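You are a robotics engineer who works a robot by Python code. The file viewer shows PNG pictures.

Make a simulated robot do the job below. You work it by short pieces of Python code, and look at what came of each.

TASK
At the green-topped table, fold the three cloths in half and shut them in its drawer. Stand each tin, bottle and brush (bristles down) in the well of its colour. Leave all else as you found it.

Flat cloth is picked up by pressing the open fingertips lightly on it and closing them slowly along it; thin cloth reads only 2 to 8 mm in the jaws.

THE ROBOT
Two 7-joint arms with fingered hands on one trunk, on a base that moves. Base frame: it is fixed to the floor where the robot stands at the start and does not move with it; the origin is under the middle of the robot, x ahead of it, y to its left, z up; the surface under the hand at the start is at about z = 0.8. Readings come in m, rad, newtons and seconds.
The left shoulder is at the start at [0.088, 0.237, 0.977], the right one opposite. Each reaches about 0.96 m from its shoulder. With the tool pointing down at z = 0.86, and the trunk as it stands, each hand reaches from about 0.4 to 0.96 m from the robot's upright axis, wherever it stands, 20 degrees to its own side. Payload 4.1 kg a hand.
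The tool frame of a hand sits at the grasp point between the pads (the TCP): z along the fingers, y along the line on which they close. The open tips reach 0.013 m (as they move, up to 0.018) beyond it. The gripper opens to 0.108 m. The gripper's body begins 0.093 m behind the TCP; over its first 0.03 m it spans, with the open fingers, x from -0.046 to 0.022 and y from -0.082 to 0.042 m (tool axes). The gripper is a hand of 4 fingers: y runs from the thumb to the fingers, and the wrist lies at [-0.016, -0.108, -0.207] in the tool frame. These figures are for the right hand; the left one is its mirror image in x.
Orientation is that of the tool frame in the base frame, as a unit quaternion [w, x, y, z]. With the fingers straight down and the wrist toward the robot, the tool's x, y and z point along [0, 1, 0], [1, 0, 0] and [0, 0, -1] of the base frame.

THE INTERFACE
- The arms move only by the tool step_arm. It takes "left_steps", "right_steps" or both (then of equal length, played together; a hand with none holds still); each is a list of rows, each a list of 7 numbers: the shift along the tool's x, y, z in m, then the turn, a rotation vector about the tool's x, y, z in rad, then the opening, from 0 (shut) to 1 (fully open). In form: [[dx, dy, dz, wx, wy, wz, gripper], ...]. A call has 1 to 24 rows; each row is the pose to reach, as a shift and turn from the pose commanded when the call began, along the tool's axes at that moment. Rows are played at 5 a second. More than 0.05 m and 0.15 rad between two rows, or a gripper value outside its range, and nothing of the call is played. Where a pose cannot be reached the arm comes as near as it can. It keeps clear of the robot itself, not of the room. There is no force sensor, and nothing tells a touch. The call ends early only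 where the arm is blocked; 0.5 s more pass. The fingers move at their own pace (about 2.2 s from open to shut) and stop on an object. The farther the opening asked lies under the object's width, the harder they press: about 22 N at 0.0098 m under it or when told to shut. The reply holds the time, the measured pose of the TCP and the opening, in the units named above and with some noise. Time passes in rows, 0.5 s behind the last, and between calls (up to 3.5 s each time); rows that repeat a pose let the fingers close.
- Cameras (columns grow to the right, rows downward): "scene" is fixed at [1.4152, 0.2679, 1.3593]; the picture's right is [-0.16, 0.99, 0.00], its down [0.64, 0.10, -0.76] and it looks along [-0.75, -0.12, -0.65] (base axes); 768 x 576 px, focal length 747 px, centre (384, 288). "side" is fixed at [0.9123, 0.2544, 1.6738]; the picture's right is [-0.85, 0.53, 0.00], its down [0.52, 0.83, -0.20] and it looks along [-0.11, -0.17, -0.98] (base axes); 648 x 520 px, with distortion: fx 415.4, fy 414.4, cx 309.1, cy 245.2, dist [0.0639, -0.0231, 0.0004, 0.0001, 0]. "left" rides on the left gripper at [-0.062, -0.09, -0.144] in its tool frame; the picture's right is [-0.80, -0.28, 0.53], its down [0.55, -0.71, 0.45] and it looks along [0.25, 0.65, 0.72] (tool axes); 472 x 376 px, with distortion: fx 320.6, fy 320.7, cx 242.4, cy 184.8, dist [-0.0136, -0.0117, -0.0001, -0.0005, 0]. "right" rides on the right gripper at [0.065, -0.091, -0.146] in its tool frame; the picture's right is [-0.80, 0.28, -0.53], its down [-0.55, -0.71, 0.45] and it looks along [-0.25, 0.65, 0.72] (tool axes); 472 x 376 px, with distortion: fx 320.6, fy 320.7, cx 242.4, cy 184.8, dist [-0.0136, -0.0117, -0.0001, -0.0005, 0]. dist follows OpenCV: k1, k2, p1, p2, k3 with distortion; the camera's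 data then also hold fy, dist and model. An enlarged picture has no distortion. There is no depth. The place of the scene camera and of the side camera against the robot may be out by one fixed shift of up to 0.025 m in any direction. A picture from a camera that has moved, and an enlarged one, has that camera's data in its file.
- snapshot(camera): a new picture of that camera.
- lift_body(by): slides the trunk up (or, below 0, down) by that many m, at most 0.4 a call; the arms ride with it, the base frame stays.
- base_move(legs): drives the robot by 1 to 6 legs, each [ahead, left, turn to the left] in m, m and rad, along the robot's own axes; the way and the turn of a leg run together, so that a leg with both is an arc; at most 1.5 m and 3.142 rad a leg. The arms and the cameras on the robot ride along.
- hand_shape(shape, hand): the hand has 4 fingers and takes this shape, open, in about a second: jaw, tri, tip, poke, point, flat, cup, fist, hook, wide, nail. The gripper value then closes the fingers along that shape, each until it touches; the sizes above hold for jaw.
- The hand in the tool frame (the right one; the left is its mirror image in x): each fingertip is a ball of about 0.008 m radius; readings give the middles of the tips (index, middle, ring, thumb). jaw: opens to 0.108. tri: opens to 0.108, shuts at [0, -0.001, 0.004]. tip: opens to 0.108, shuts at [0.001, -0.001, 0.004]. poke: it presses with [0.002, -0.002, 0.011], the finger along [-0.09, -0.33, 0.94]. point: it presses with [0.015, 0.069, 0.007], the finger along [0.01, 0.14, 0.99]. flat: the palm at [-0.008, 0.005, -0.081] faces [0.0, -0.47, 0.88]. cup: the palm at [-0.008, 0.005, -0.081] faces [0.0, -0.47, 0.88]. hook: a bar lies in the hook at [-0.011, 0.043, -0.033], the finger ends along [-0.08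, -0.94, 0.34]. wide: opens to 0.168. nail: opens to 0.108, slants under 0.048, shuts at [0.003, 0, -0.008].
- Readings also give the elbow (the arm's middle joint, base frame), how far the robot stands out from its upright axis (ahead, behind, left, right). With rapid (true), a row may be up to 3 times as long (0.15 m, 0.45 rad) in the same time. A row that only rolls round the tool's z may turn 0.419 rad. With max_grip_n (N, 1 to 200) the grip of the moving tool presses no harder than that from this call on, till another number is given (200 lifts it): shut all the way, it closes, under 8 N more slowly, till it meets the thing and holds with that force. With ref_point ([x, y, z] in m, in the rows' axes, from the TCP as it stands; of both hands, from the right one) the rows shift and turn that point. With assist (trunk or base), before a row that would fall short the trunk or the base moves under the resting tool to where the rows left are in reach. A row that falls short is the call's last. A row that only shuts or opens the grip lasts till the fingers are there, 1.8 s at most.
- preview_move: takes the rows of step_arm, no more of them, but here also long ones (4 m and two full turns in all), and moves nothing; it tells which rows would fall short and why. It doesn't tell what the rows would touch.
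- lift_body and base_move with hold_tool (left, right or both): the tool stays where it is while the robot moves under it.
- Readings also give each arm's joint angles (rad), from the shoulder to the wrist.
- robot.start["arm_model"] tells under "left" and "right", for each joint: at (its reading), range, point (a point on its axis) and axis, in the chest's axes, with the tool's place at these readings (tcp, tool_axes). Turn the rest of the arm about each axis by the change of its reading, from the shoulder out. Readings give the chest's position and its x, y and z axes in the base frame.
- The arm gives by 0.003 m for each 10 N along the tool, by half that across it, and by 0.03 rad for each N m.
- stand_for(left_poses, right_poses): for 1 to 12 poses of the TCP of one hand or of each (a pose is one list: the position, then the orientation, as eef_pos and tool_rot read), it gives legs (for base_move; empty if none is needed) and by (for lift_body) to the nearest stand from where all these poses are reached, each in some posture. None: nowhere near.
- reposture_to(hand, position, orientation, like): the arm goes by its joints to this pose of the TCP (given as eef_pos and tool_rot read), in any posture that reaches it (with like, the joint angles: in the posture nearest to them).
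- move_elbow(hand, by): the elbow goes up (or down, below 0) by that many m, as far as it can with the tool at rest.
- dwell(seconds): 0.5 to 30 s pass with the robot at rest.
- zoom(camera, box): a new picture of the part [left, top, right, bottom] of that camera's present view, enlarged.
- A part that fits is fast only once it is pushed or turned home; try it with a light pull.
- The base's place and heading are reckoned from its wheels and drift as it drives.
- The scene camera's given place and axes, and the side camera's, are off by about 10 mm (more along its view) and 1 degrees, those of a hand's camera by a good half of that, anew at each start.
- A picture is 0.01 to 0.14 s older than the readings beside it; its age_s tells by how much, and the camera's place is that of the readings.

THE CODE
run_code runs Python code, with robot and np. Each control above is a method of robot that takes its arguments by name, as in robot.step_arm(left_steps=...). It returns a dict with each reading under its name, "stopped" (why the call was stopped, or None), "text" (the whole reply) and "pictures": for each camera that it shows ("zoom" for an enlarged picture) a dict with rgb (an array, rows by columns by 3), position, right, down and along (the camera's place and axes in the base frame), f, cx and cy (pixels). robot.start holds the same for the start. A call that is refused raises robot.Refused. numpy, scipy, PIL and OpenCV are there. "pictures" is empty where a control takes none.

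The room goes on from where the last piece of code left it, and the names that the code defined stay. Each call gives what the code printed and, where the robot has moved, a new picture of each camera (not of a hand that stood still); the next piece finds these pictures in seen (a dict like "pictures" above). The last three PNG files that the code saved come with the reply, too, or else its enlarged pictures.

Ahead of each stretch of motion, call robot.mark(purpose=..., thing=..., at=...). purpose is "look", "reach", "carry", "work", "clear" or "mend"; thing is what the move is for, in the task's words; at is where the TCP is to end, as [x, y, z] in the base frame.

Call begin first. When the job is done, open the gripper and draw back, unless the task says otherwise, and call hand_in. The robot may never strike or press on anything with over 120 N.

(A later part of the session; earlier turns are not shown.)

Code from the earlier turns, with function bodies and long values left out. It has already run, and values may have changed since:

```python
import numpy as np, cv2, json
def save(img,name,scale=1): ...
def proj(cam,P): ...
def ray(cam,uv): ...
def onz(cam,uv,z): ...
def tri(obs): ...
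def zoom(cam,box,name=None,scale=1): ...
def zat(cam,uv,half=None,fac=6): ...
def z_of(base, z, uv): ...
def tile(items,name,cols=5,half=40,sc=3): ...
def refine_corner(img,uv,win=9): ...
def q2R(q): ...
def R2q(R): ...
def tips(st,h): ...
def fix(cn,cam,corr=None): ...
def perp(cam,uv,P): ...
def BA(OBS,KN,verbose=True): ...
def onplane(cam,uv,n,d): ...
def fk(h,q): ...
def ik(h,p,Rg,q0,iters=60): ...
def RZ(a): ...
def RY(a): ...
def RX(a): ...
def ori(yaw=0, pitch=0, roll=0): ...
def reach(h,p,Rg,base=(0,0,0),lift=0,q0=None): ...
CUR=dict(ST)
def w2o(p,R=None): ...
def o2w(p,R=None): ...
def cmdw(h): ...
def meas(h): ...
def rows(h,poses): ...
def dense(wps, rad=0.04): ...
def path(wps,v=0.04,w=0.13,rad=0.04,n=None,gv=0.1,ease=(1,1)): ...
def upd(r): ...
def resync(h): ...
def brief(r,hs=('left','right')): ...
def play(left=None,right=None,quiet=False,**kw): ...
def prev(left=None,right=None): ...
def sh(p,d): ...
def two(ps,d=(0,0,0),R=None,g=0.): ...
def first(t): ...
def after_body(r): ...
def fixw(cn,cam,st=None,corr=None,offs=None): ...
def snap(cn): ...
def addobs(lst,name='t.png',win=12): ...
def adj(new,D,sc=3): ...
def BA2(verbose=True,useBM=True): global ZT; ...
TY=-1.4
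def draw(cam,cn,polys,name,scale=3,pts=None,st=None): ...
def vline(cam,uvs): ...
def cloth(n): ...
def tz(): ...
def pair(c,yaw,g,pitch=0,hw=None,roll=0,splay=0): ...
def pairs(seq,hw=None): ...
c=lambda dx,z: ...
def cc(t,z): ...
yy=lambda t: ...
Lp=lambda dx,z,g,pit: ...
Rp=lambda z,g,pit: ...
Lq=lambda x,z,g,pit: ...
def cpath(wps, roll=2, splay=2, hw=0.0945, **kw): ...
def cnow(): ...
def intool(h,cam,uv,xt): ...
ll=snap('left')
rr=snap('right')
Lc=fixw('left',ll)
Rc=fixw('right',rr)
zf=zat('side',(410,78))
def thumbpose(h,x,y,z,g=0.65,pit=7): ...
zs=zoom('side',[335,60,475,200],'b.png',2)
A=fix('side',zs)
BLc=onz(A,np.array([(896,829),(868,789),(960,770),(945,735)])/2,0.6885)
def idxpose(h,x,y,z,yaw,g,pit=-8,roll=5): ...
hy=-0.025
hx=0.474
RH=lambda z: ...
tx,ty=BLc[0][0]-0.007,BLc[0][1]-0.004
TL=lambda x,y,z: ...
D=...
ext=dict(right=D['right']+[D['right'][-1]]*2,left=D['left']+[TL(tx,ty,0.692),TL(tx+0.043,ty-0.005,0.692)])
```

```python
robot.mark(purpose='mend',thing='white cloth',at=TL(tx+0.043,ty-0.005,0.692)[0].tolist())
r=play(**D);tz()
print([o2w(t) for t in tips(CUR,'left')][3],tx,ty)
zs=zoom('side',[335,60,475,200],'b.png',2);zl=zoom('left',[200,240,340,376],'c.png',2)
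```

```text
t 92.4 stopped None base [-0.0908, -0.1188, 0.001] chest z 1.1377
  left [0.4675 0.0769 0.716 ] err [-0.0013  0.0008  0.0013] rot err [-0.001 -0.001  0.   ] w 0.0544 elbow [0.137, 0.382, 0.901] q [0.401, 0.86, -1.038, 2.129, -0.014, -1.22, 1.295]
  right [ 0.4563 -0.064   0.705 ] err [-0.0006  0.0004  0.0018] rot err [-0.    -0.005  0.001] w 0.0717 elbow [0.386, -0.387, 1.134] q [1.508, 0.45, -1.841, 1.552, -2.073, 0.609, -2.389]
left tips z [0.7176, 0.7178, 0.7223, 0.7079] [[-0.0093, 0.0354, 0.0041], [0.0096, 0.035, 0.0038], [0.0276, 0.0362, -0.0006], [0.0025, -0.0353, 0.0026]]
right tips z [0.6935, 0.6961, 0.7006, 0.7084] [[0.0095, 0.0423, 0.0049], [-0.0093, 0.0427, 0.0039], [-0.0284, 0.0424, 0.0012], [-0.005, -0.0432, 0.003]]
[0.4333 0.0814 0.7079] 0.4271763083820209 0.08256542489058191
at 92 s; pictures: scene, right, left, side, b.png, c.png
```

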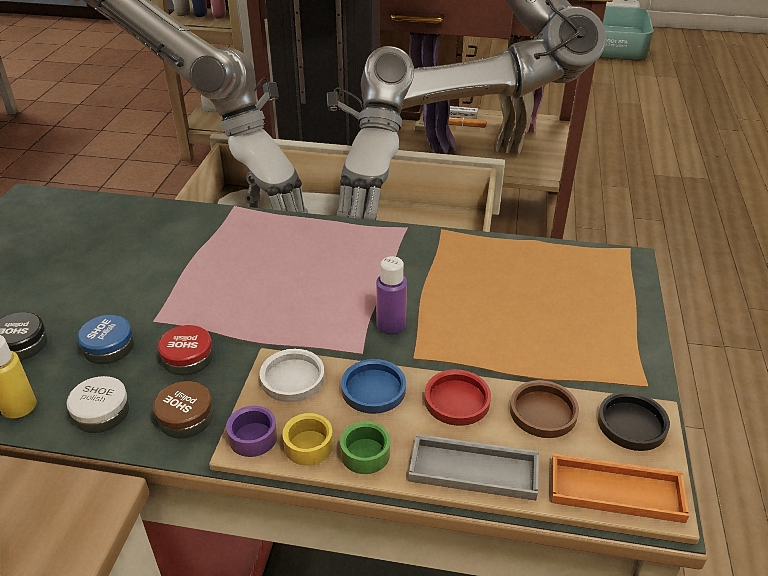

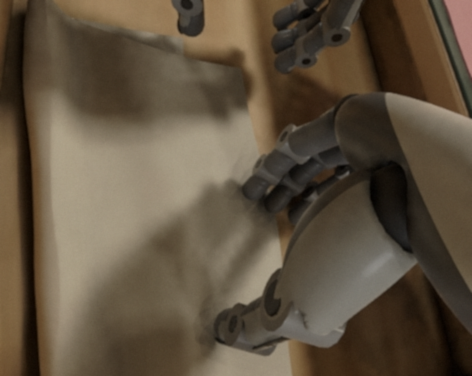

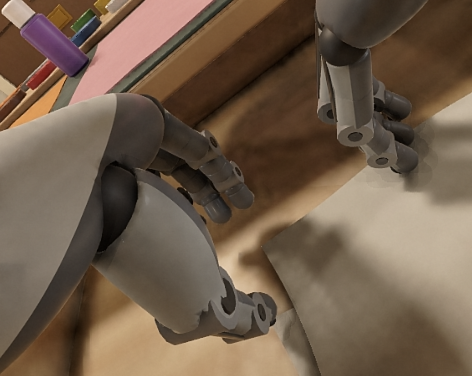

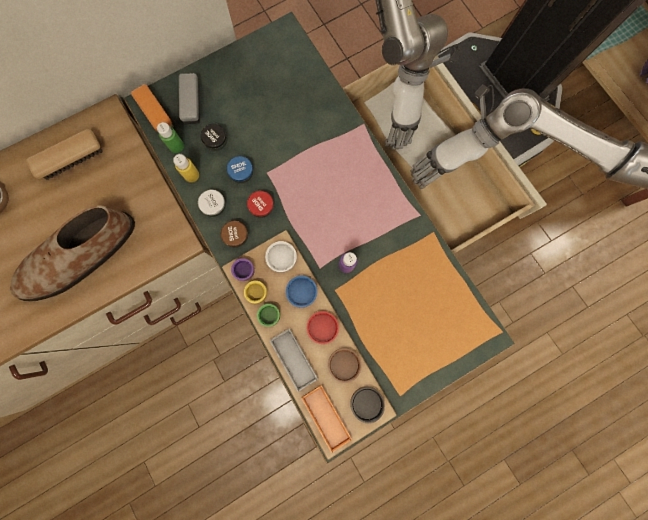

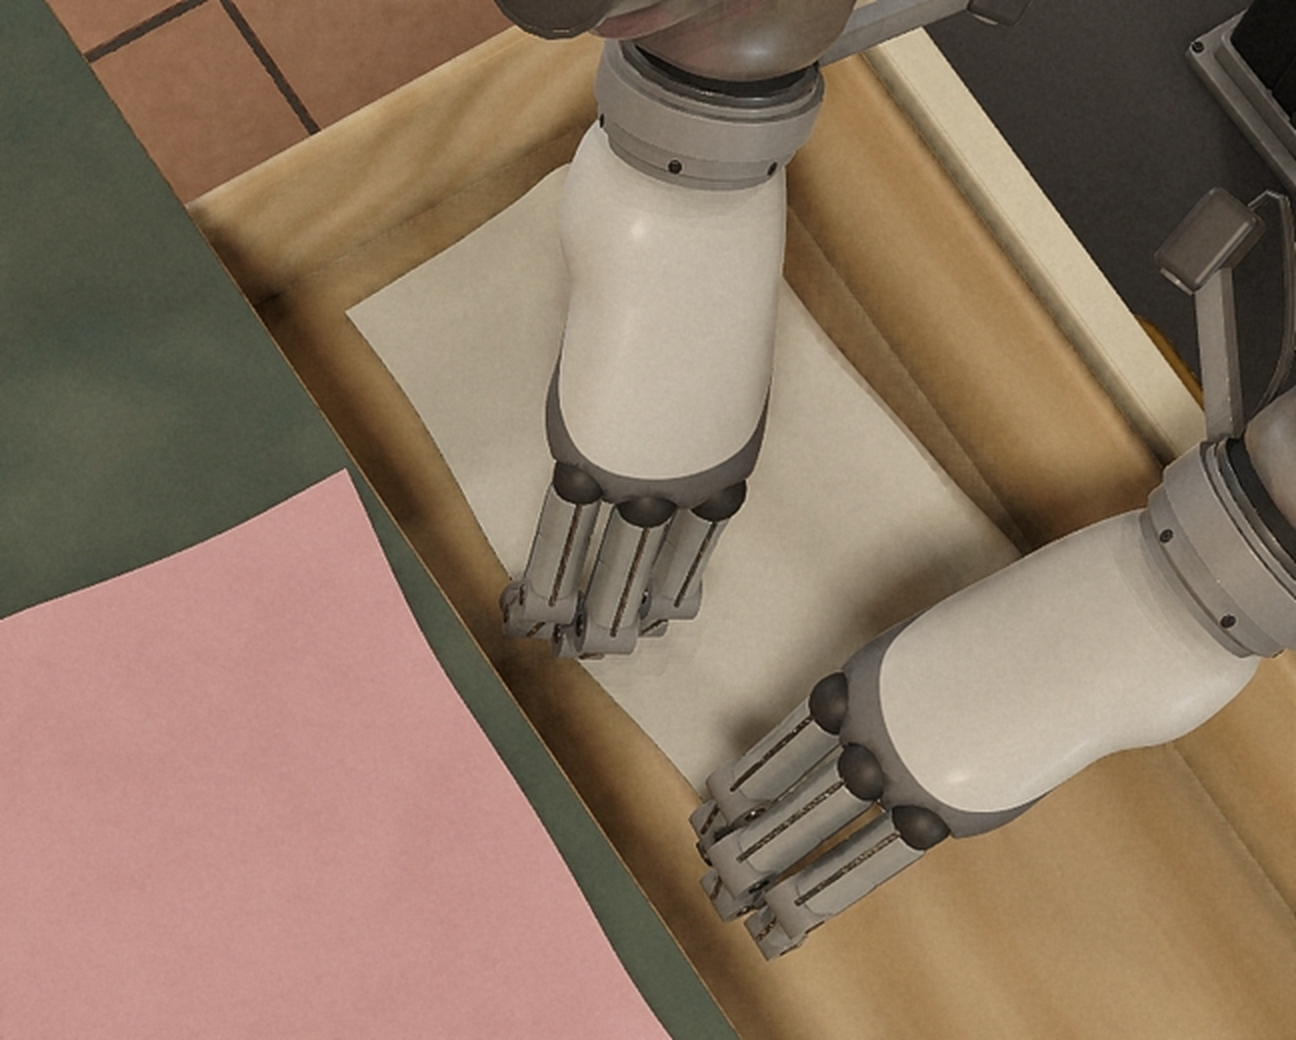

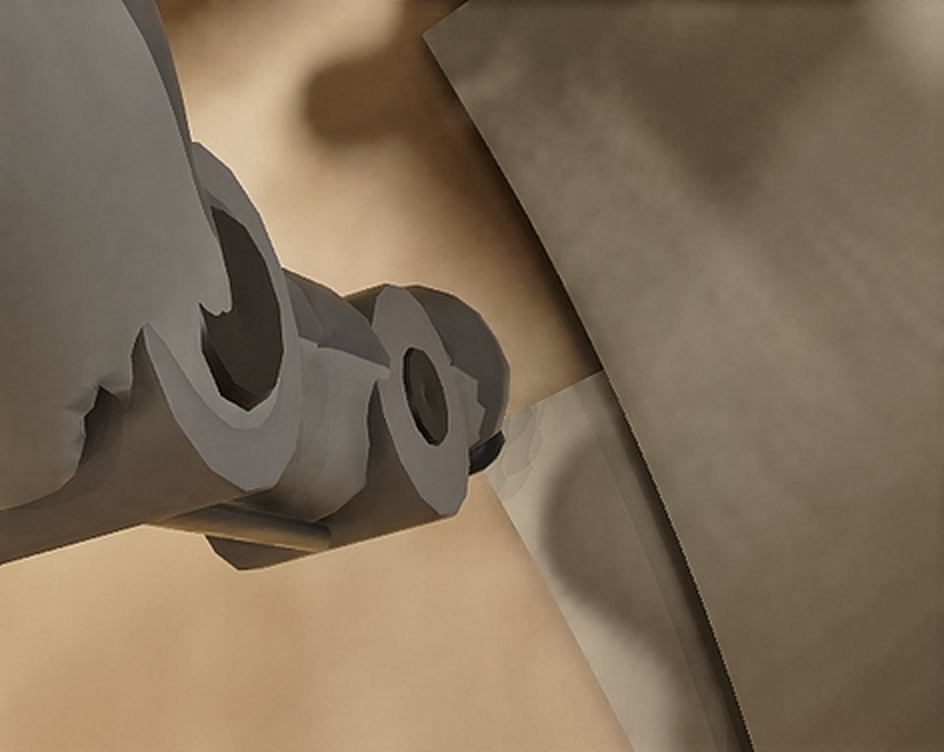

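```python
Lc=fixw('left',zl);print(onz(Lc,np.array([(603,372),(510,412),(490,483),(633,750)])/2,0.6875),onz(Lc,np.array([(424,36),(603,372),(750,750)])/2,0.691))
def thumbpose(h,x,y,z,g=0.65,pit=7):
    s=1 if h=='left' else -1;R=ori(TY-2*s,pit,0);return (np.array([x,y,z])-R@np.array([0.0035*s,-0.008-0.054*g,0.003]),R,g)
tx,ty=0.4235,0.0812
LL=path([cmdw('left'),TL(tx,ty,0.701),TL(tx,ty,0.6895)],v=0.007,rad=0.004,n=4)+path([TL(tx,ty,0.6895),TL(tx+0.047,ty-0.002,0.6895)],n=9)
RRr=[RH(0.691),RH(0.690)]
r=play(left=LL,right=RRr);tz()
zs=zoom('side',[335,60,475,200],'b.png',2);zr=zoom('right',[0,0,330,260],'c.png',2.4)
```

```text
[[0.4346 0.0713 0.6875]
 [0.436  0.0823 0.6875]
 [0.4306 0.0869 0.6875]
 [0.4028 0.082  0.6875]] [[0.4809 0.0752 0.691 ]
 [0.4327 0.0702 0.691 ]
 [0.3974 0.0708 0.691 ]]
t 95.5 stopped None base [-0.0907, -0.1188, 0.001] chest z 1.1374
  left [0.5026 0.0735 0.7039] err [-0.0017 -0.0002  0.006 ] rot err [ 0.     0.008 -0.002] w 0.0531 elbow [0.158, 0.368, 0.899] q [0.457, 0.819, -1.037, 2.009, 0.038, -1.164, 1.271]
  right [ 0.4575 -0.0644  0.7049] err [ 0.0006 -0.      0.0042] rot err [ 0.007 -0.009 -0.004] w 0.0726 elbow [0.386, -0.389, 1.133] q [1.503, 0.452, -1.838, 1.552, -2.086, 0.607, -2.381]
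left tips z [0.7051, 0.7053, 0.708, 0.696] [[-0.0093, 0.0354, 0.0041], [0.0096, 0.035, 0.0038], [0.0275, 0.035, 0.0011], [0.0019, -0.0344, 0.0028]]
right tips z [0.695, 0.6964, 0.7008, 0.7079] [[0.0088, 0.0433, 0.0036], [-0.0093, 0.0427, 0.0039], [-0.0284, 0.0424, 0.0012], [-0.005, -0.0432, 0.003]]
at 95 s; pictures: scene, left, side, b.png, c.png
```

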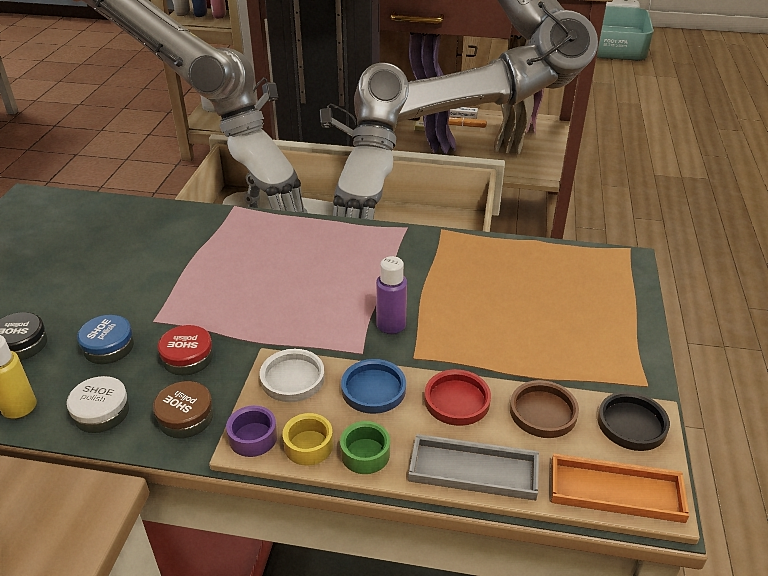

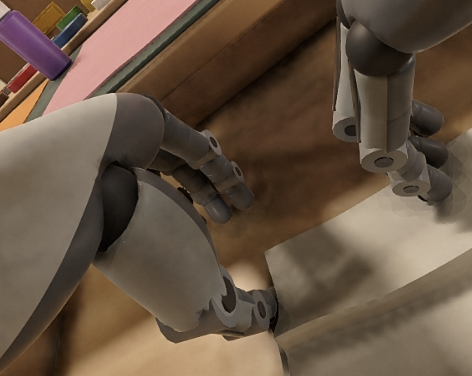

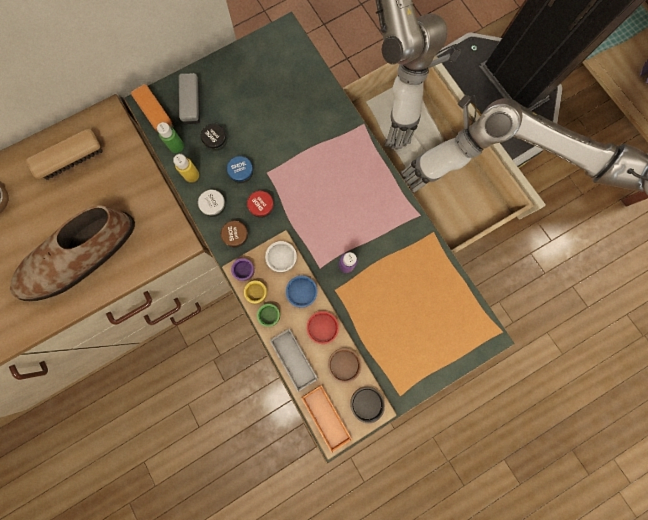

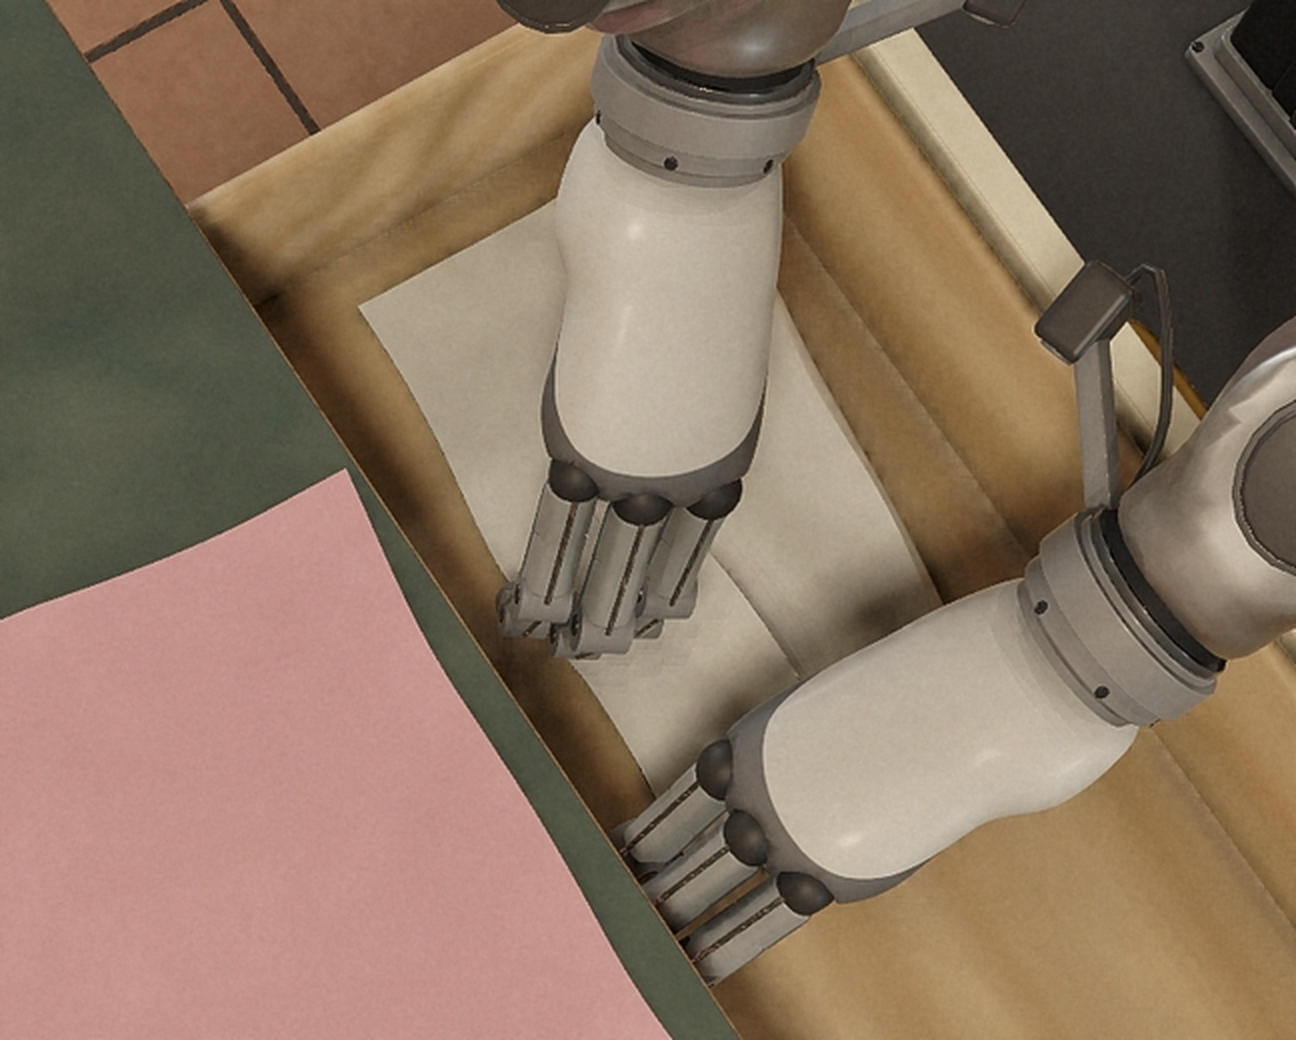

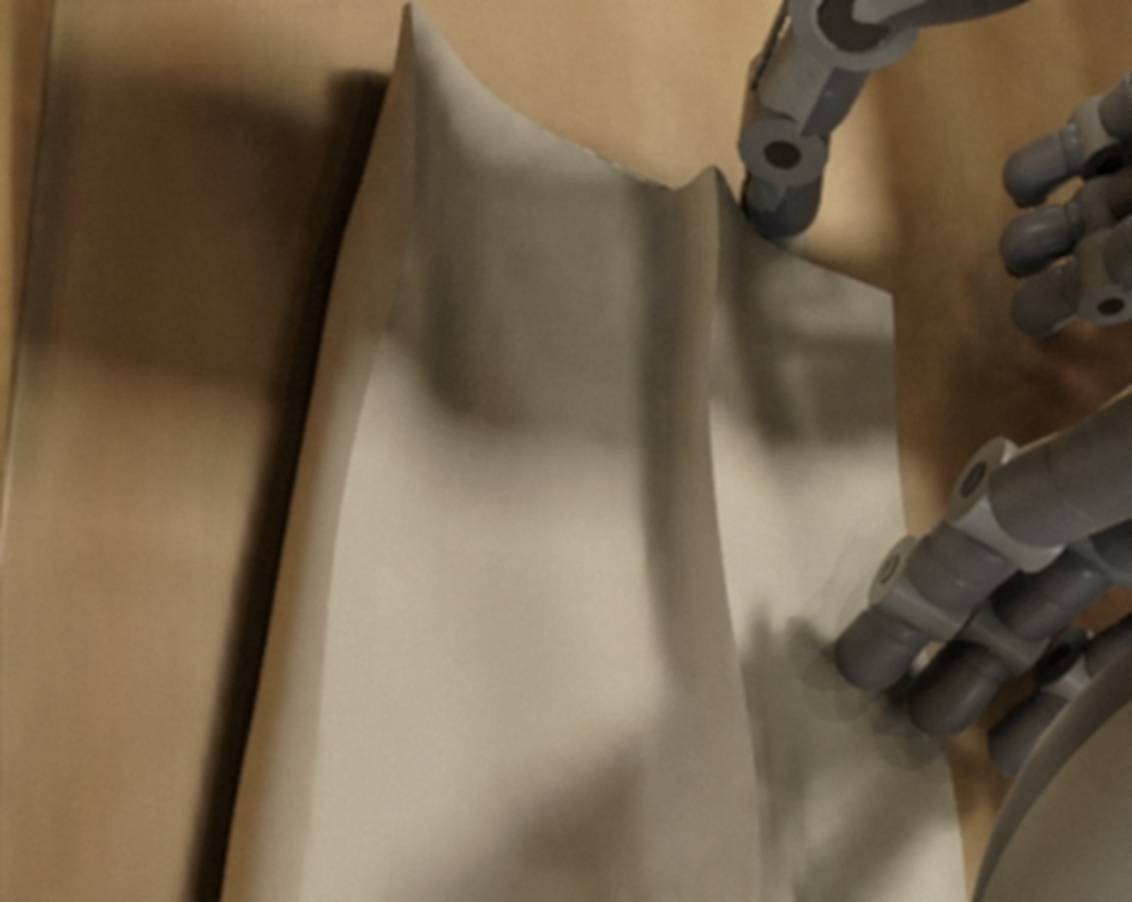

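```python
ll=snap('left');Lc=fixw('left',ll);Rc=fixw('right',zr);A=fix('side',zs)
print('top-left corner',tri([(Lc,(265,251)),(Rc,np.array((891,294))/2.4)]))
print('bottom edge at top edge',onz(Rc,np.array([(808,252)])/2.4,0.6875))
print('fold left tip',onz(Rc,np.array([(409,4)])/2.4,0.71),'ruck',tri([(Lc,(276,337)),(Rc,np.array((715,168))/2.4)]))
print('fold',onz(A,np.array([(780,295),(865,460),(942,600)])/2,0.695),'top right',onz(A,np.array([(358,306)])/2,0.69),'free edge',onz(A,np.array([(440,440),(580,670),(650,790)])/2,0.689))
zl=zoom('left',[220,230,400,376],'c.png',2.4)
```

```text
top-left corner (array([0.5008, 0.0662, 0.692 ]), [0.00018622722701270206, 0.0001862272270126368])
bottom edge at top edge [[0.4819 0.0753 0.6875]]
fold left tip [[0.3879 0.0808 0.71  ]] ruck (array([0.4459, 0.0709, 0.7071]), [0.00031031217612699556, 0.00031031217612713423])
fold [[ 0.3568 -0.0955  0.695 ]
 [ 0.3679 -0.0284  0.695 ]
 [ 0.3757  0.0282  0.695 ]] top right [[ 0.4822 -0.1725  0.69  ]] free edge [[ 0.4858 -0.115   0.689 ]
 [ 0.4928 -0.0181  0.689 ]
 [ 0.4972  0.0307  0.689 ]]
at 95 s; pictures: c.png
```

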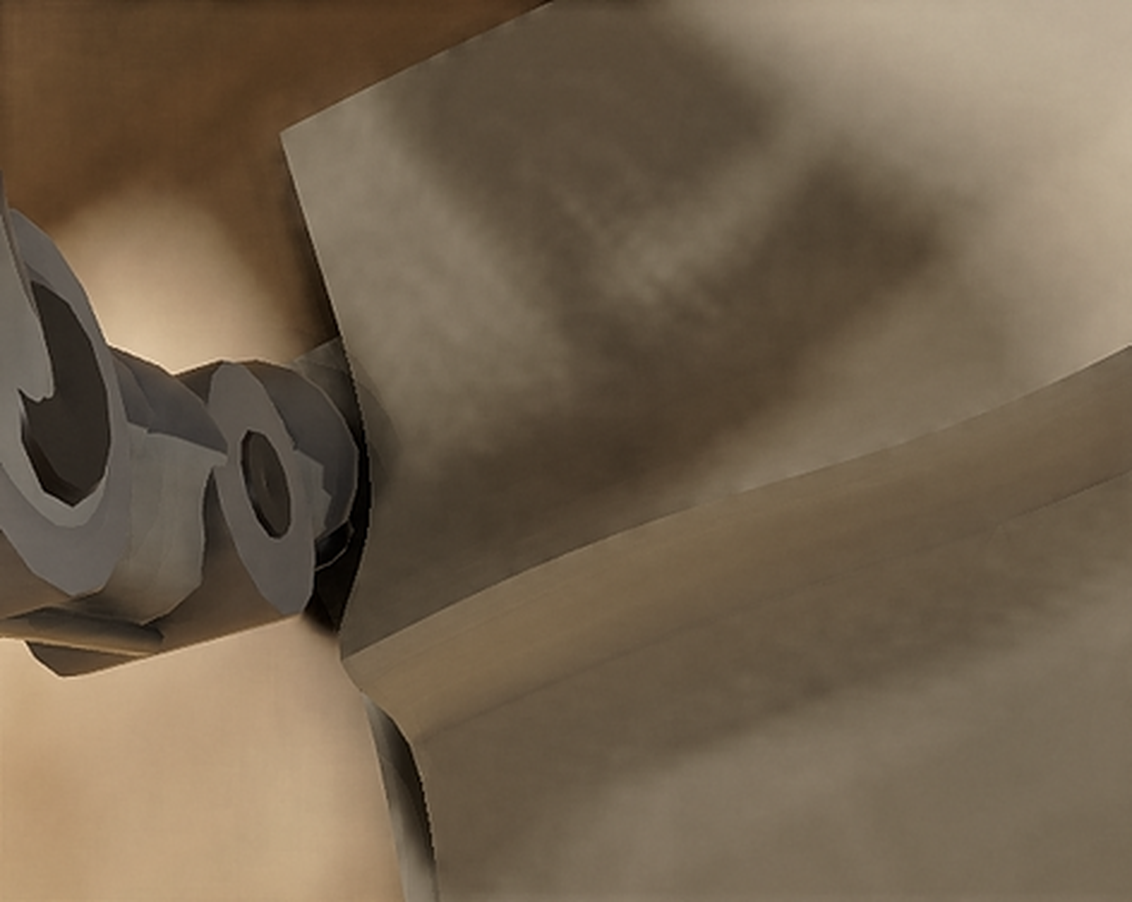

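```python
x0=tx+0.047
LL=path([cmdw('left'),TL(x0,ty-0.003,0.703),TL(x0+0.002,0.048,0.7025),TL(0.402,0.043,0.704),TL(0.398,0.05,0.75),TL(0.42,0.09,0.80)],v=[0.008,0.014,0.011,0.016,0.025],rad=0.008)
nh=len(LL)-5
RRr=[cmdw('right')]*nh+path([cmdw('right'),RH(0.72),idxpose('right',hx-0.005,hy-0.02,0.79,32,0.62,-4,4)],v=[0.012,0.03],n=5,w=0.14,rad=0.01,ease=(1,0))
print(len(LL),first(prev(left=LL,right=RRr)))
try:
    r=play(left=LL,right=RRr)
except robot.Refused as e: print(e)
zs=zoom('side',[335,60,475,200],'b.png',2)
```

```text
17 every row is in reach
row 16 steps farther than a row can; nothing moved
at 95 s; pictures: scene, side, b.png
```

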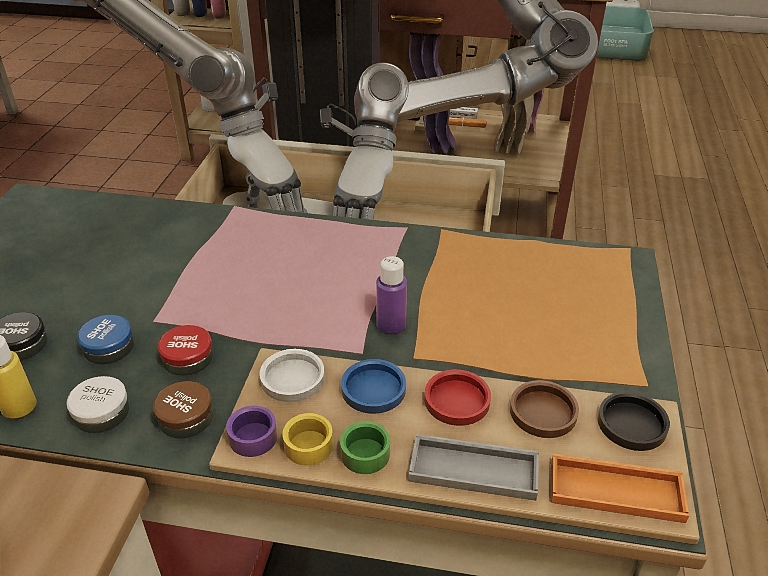

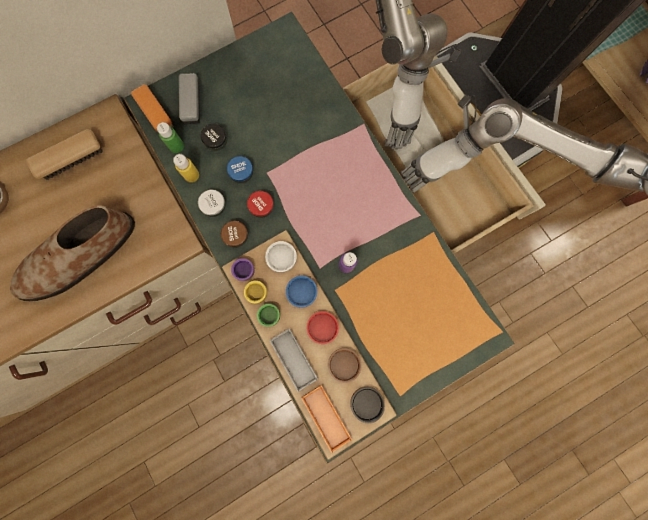

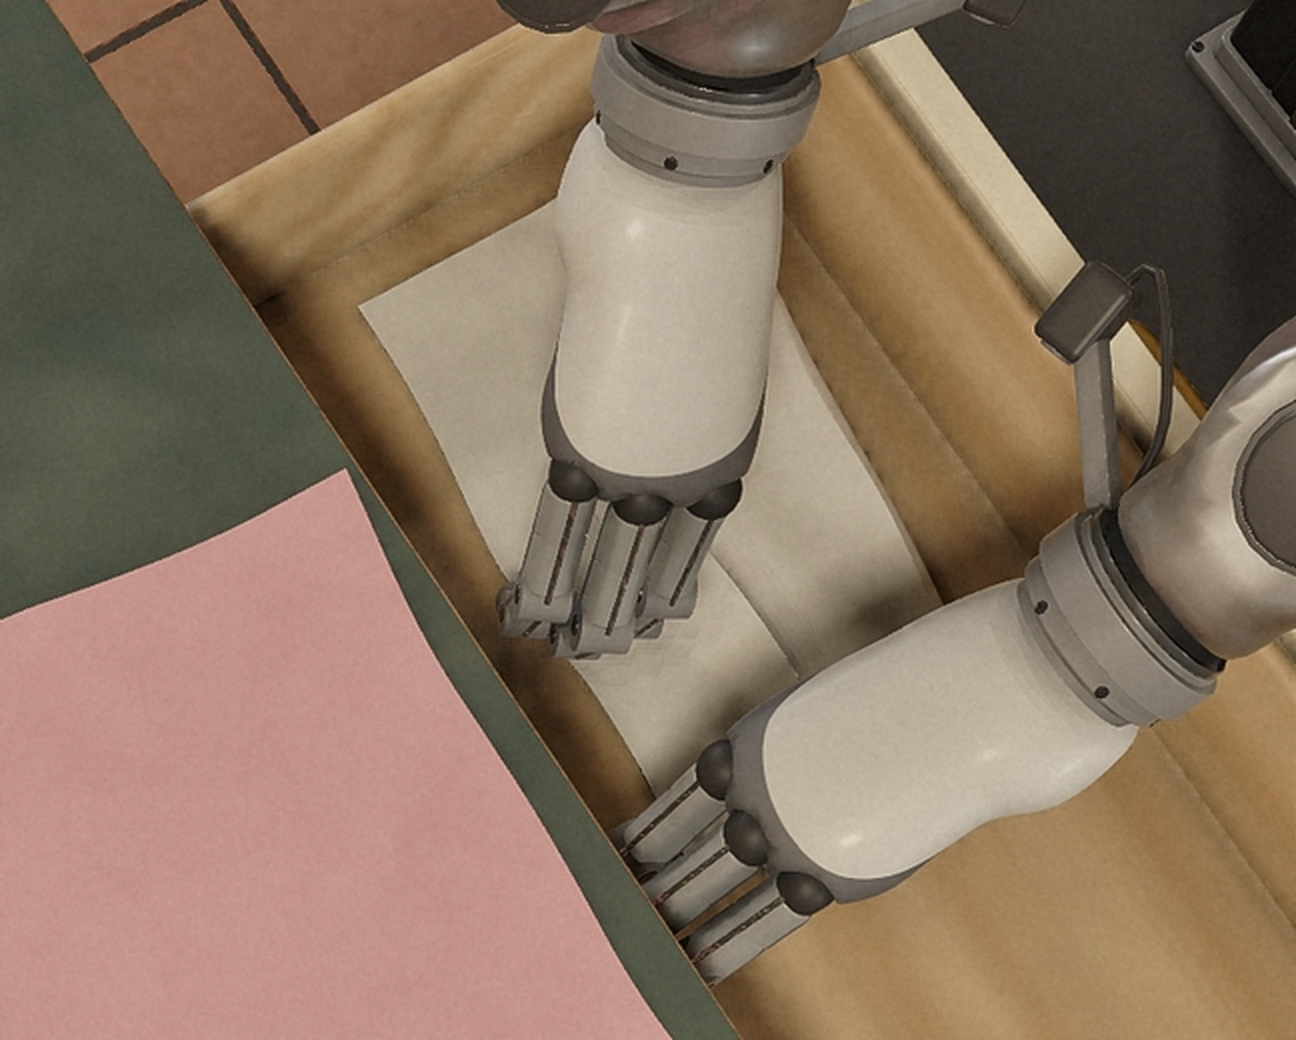

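```python
nh=len(LL)-6
RRr=[cmdw('right')]*nh+path([cmdw('right'),RH(0.72),idxpose('right',hx-0.005,hy-0.02,0.79,32,0.62,-4,4)],v=[0.012,0.03],w=0.12,rad=0.01,ease=(1,0))
print(len(LL),len(RRr))
r=play(left=LL,right=RRr)
zs=zoom('side',[335,60,475,200],'b.png',2)
```

```text
17 18
t 99.7 stopped None base [-0.0908, -0.1188, 0.001] chest z 1.1377
  left [0.4536 0.0851 0.8099] err [-0.0003  0.0007  0.0015] rot err [-0.003  0.     0.   ] w 0.0541 elbow [0.154, 0.404, 0.9401] q [0.475, 0.955, -0.949, 2.367, 0.157, -1.412, 1.271]
  right [ 0.4378 -0.0736  0.7985] err [-0.001   0.0005  0.001 ] rot err [0.003 0.    0.002] w 0.0691 elbow [0.382, -0.413, 1.183] q [1.59, 0.555, -1.682, 1.847, -2.225, 0.991, -1.824]
at 100 s; pictures: scene, right, left, side, b.png
```

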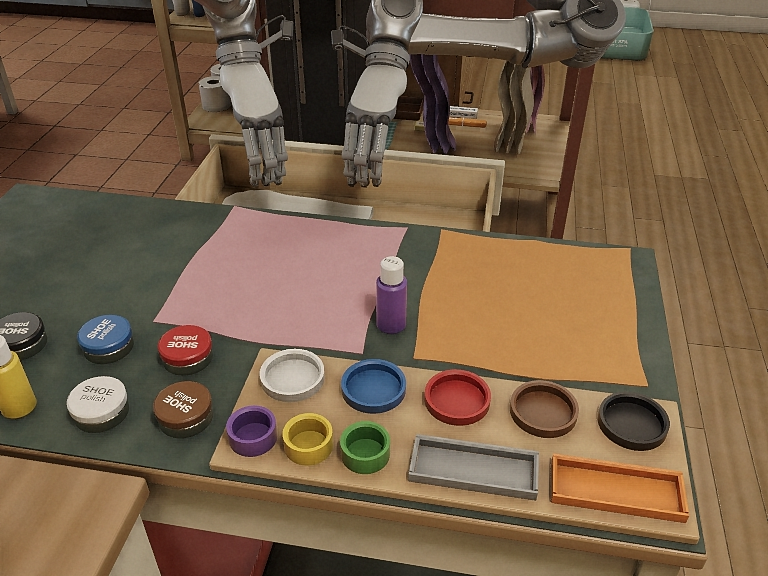

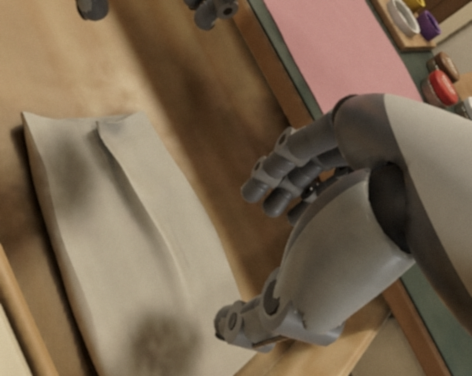

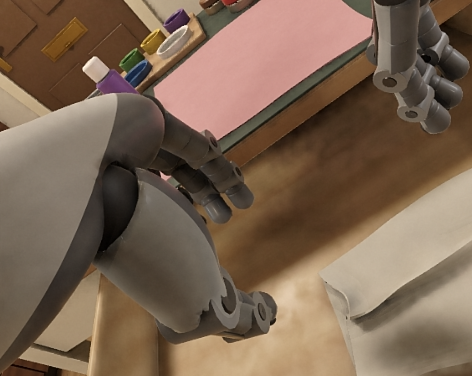

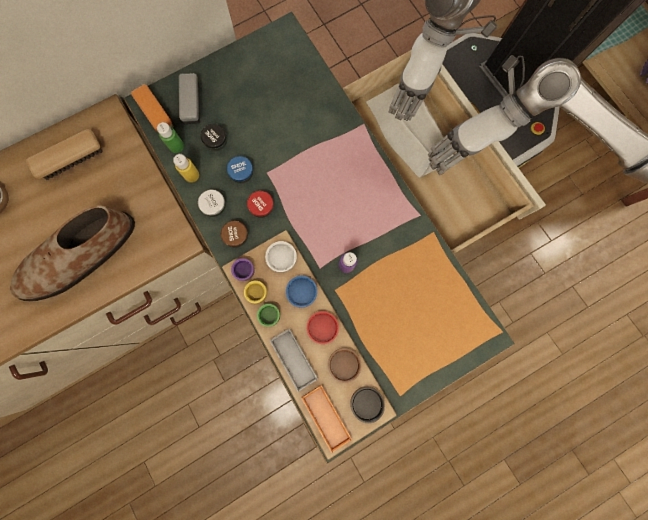

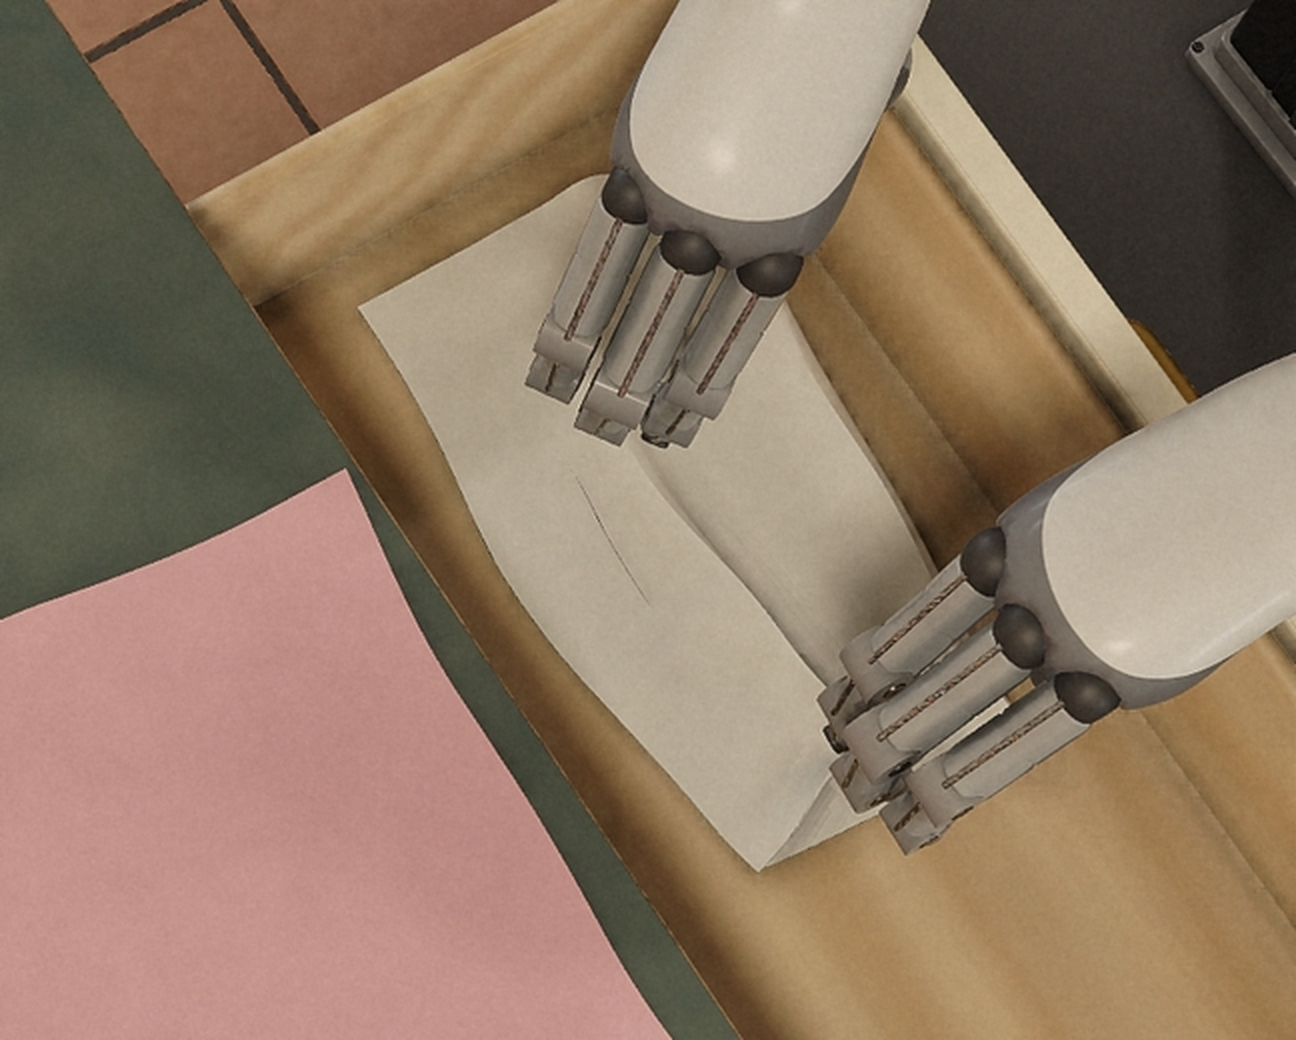

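```python
zr=zoom('right',[0,90,250,376],'a.png',2.4);zl=zoom('left',[290,160,472,376],'c.png',2.4)
A=fix('side',zs);print(onz(A,np.array([(759,872),(358,307),(500,570),(925,550),(795,320)])/2,0.69))
zp=zat('scene',(392,295));zq=zat('side',(348,262));save(np.hstack([zp['rgb'][:520],zq['rgb']]),'b.png')
```

```text
[[ 0.4831  0.0748  0.69  ]
 [ 0.4824 -0.1722  0.69  ]
 [ 0.4958 -0.063   0.69  ]
 [ 0.3671  0.0088  0.69  ]
 [ 0.3551 -0.0865  0.69  ]]
at 100 s; pictures: a.png, c.png, b.png
```

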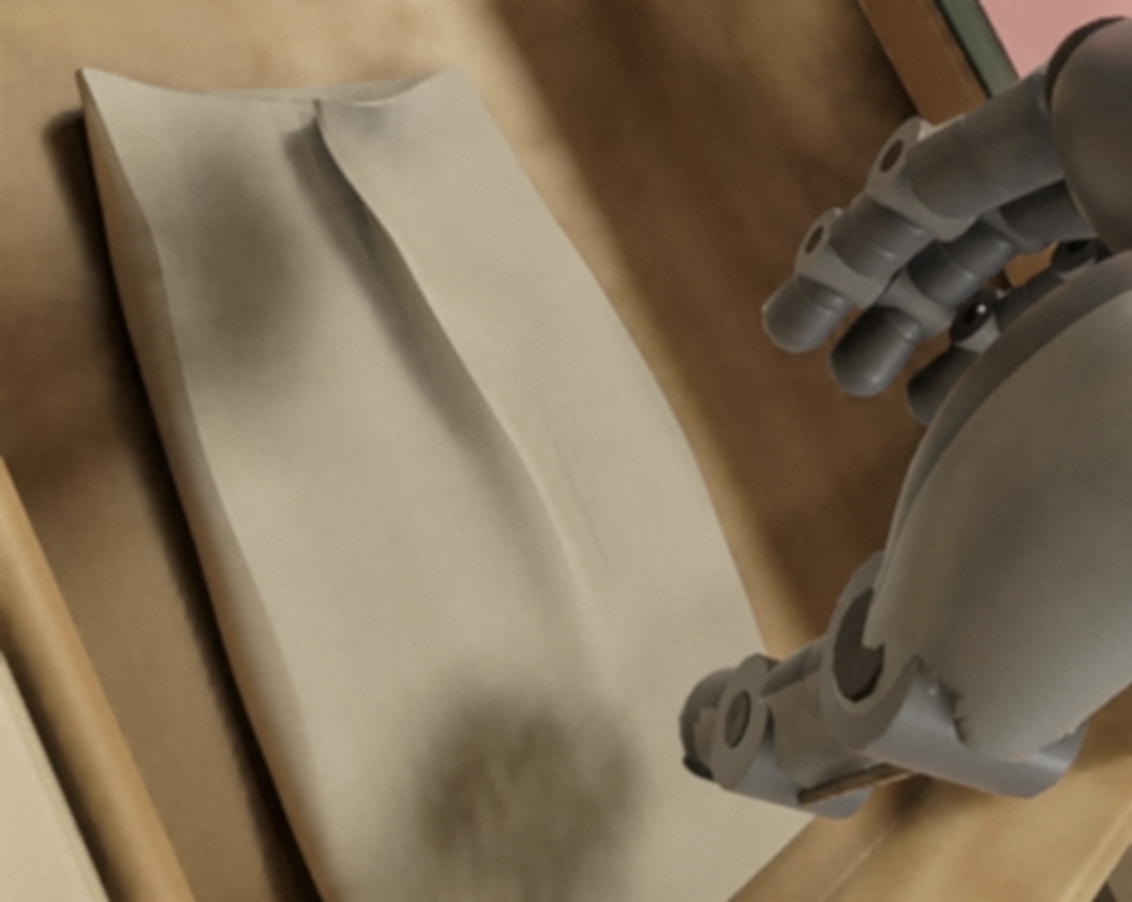

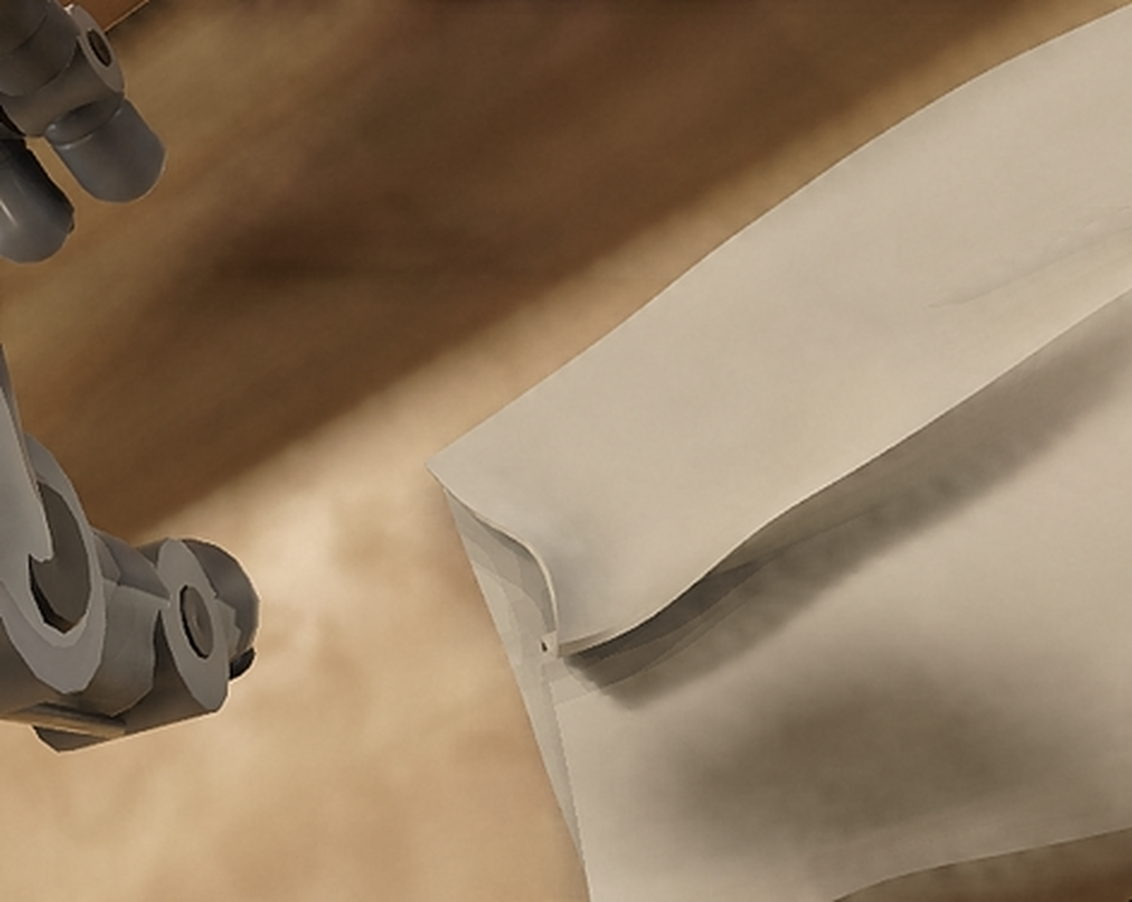

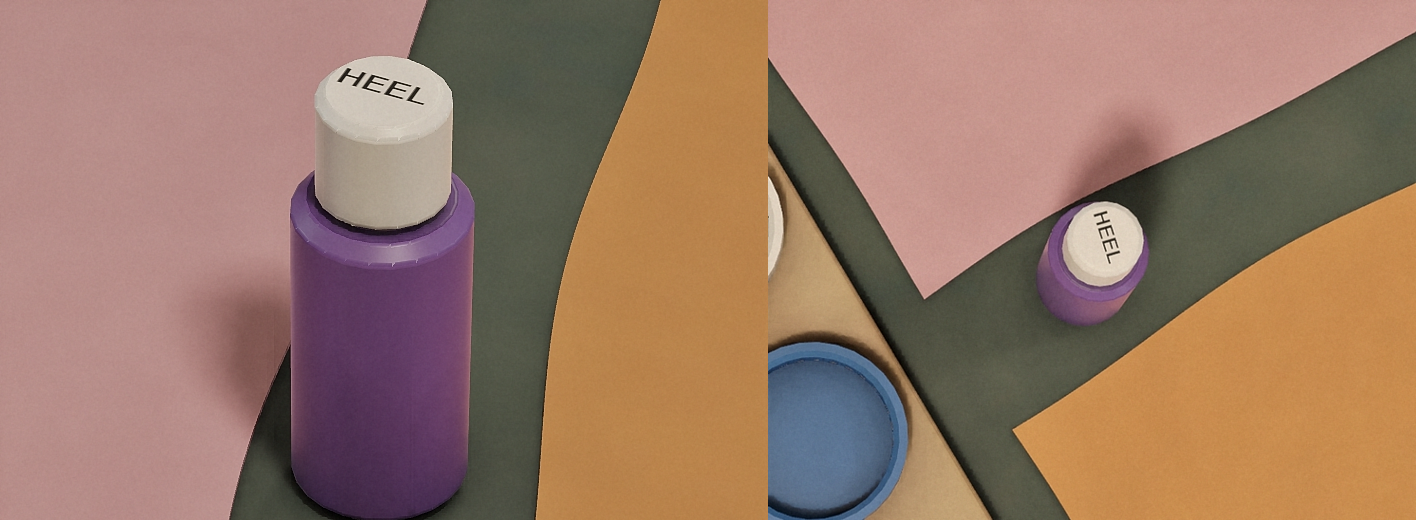

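```python
def outline(z,cn,seed,zz=0.8026,tol=16):
    img=cv2.GaussianBlur(z['rgb'],(0,0),1);lab=cv2.cvtColor(img,cv2.COLOR_RGB2LAB).astype(float);c=fixw(cn,z)
    u=proj(c,seed)[0].astype(int);ref=np.median(lab[u[1]-5:u[1]+5,u[0]-5:u[0]+5].reshape(-1,3),0)
    m=(np.linalg.norm((lab-ref)*[0.25,1,1],axis=2)<tol).astype(np.uint8)
    n,l=cv2.connectedComponents(m);m=(l==l[u[1],u[0]]).astype(np.uint8)
    ct=max(cv2.findContours(m,cv2.RETR_EXTERNAL,cv2.CHAIN_APPROX_NONE)[0],key=len)[:,0].astype(float)
    return onz(c,ct,zz)
def spans(n,box):
    ctr,yw=cloth(n);O=outline(zoom('side',box),'side',ctr);Q=(O-ctr)@RZ(np.radians(yw))
    for v in(-0.115,-0.105,-0.09,-0.05,0,0.05,0.082,0.1,0.115):
        s=Q[abs(Q[:,1]-v)<0.002];print('v',v,s[:,0].min().round(4),s[:,0].max().round(4))
    for u in(-0.04,0,0.04):
        s=Q[abs(Q[:,0]-u)<0.002];print('u',u,s[:,1].min().round(4),s[:,1].max().round(4))
    return ctr,yw
ctr,yw=spans('pk',[255,115,430,275])
B=fix('scene',zp);A=fix('side',zq)
print('purple cap top',tri([(B,(384,92)),(A,(1104-768,240))]),'body dia',183/B['f']*np.linalg.norm(B['position']-(0.778,0.174,0.865)))
```

```text
v -0.115 -0.1252 0.1259
v -0.105 -0.1239 0.1254
v -0.09 -0.1218 0.1252
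v -0.05 -0.1187 0.129
v 0 -0.1198 0.1338
v 0.05 -0.118 0.1297
v 0.082 -0.1191 0.1271
v 0.1 -0.1218 0.1267
v 0.115 -0.1245 0.1264
u -0.04 -0.1272 0.1236
u 0 -0.1315 0.1226
u 0.04 -0.1312 0.1186
purple cap top (array([0.7793, 0.1746, 0.893 ]), [0.00020072621136402874, 0.00020072621136403646]) body dia 0.033511051346025604
at 100 s; pictures: 239_zoom.png
```

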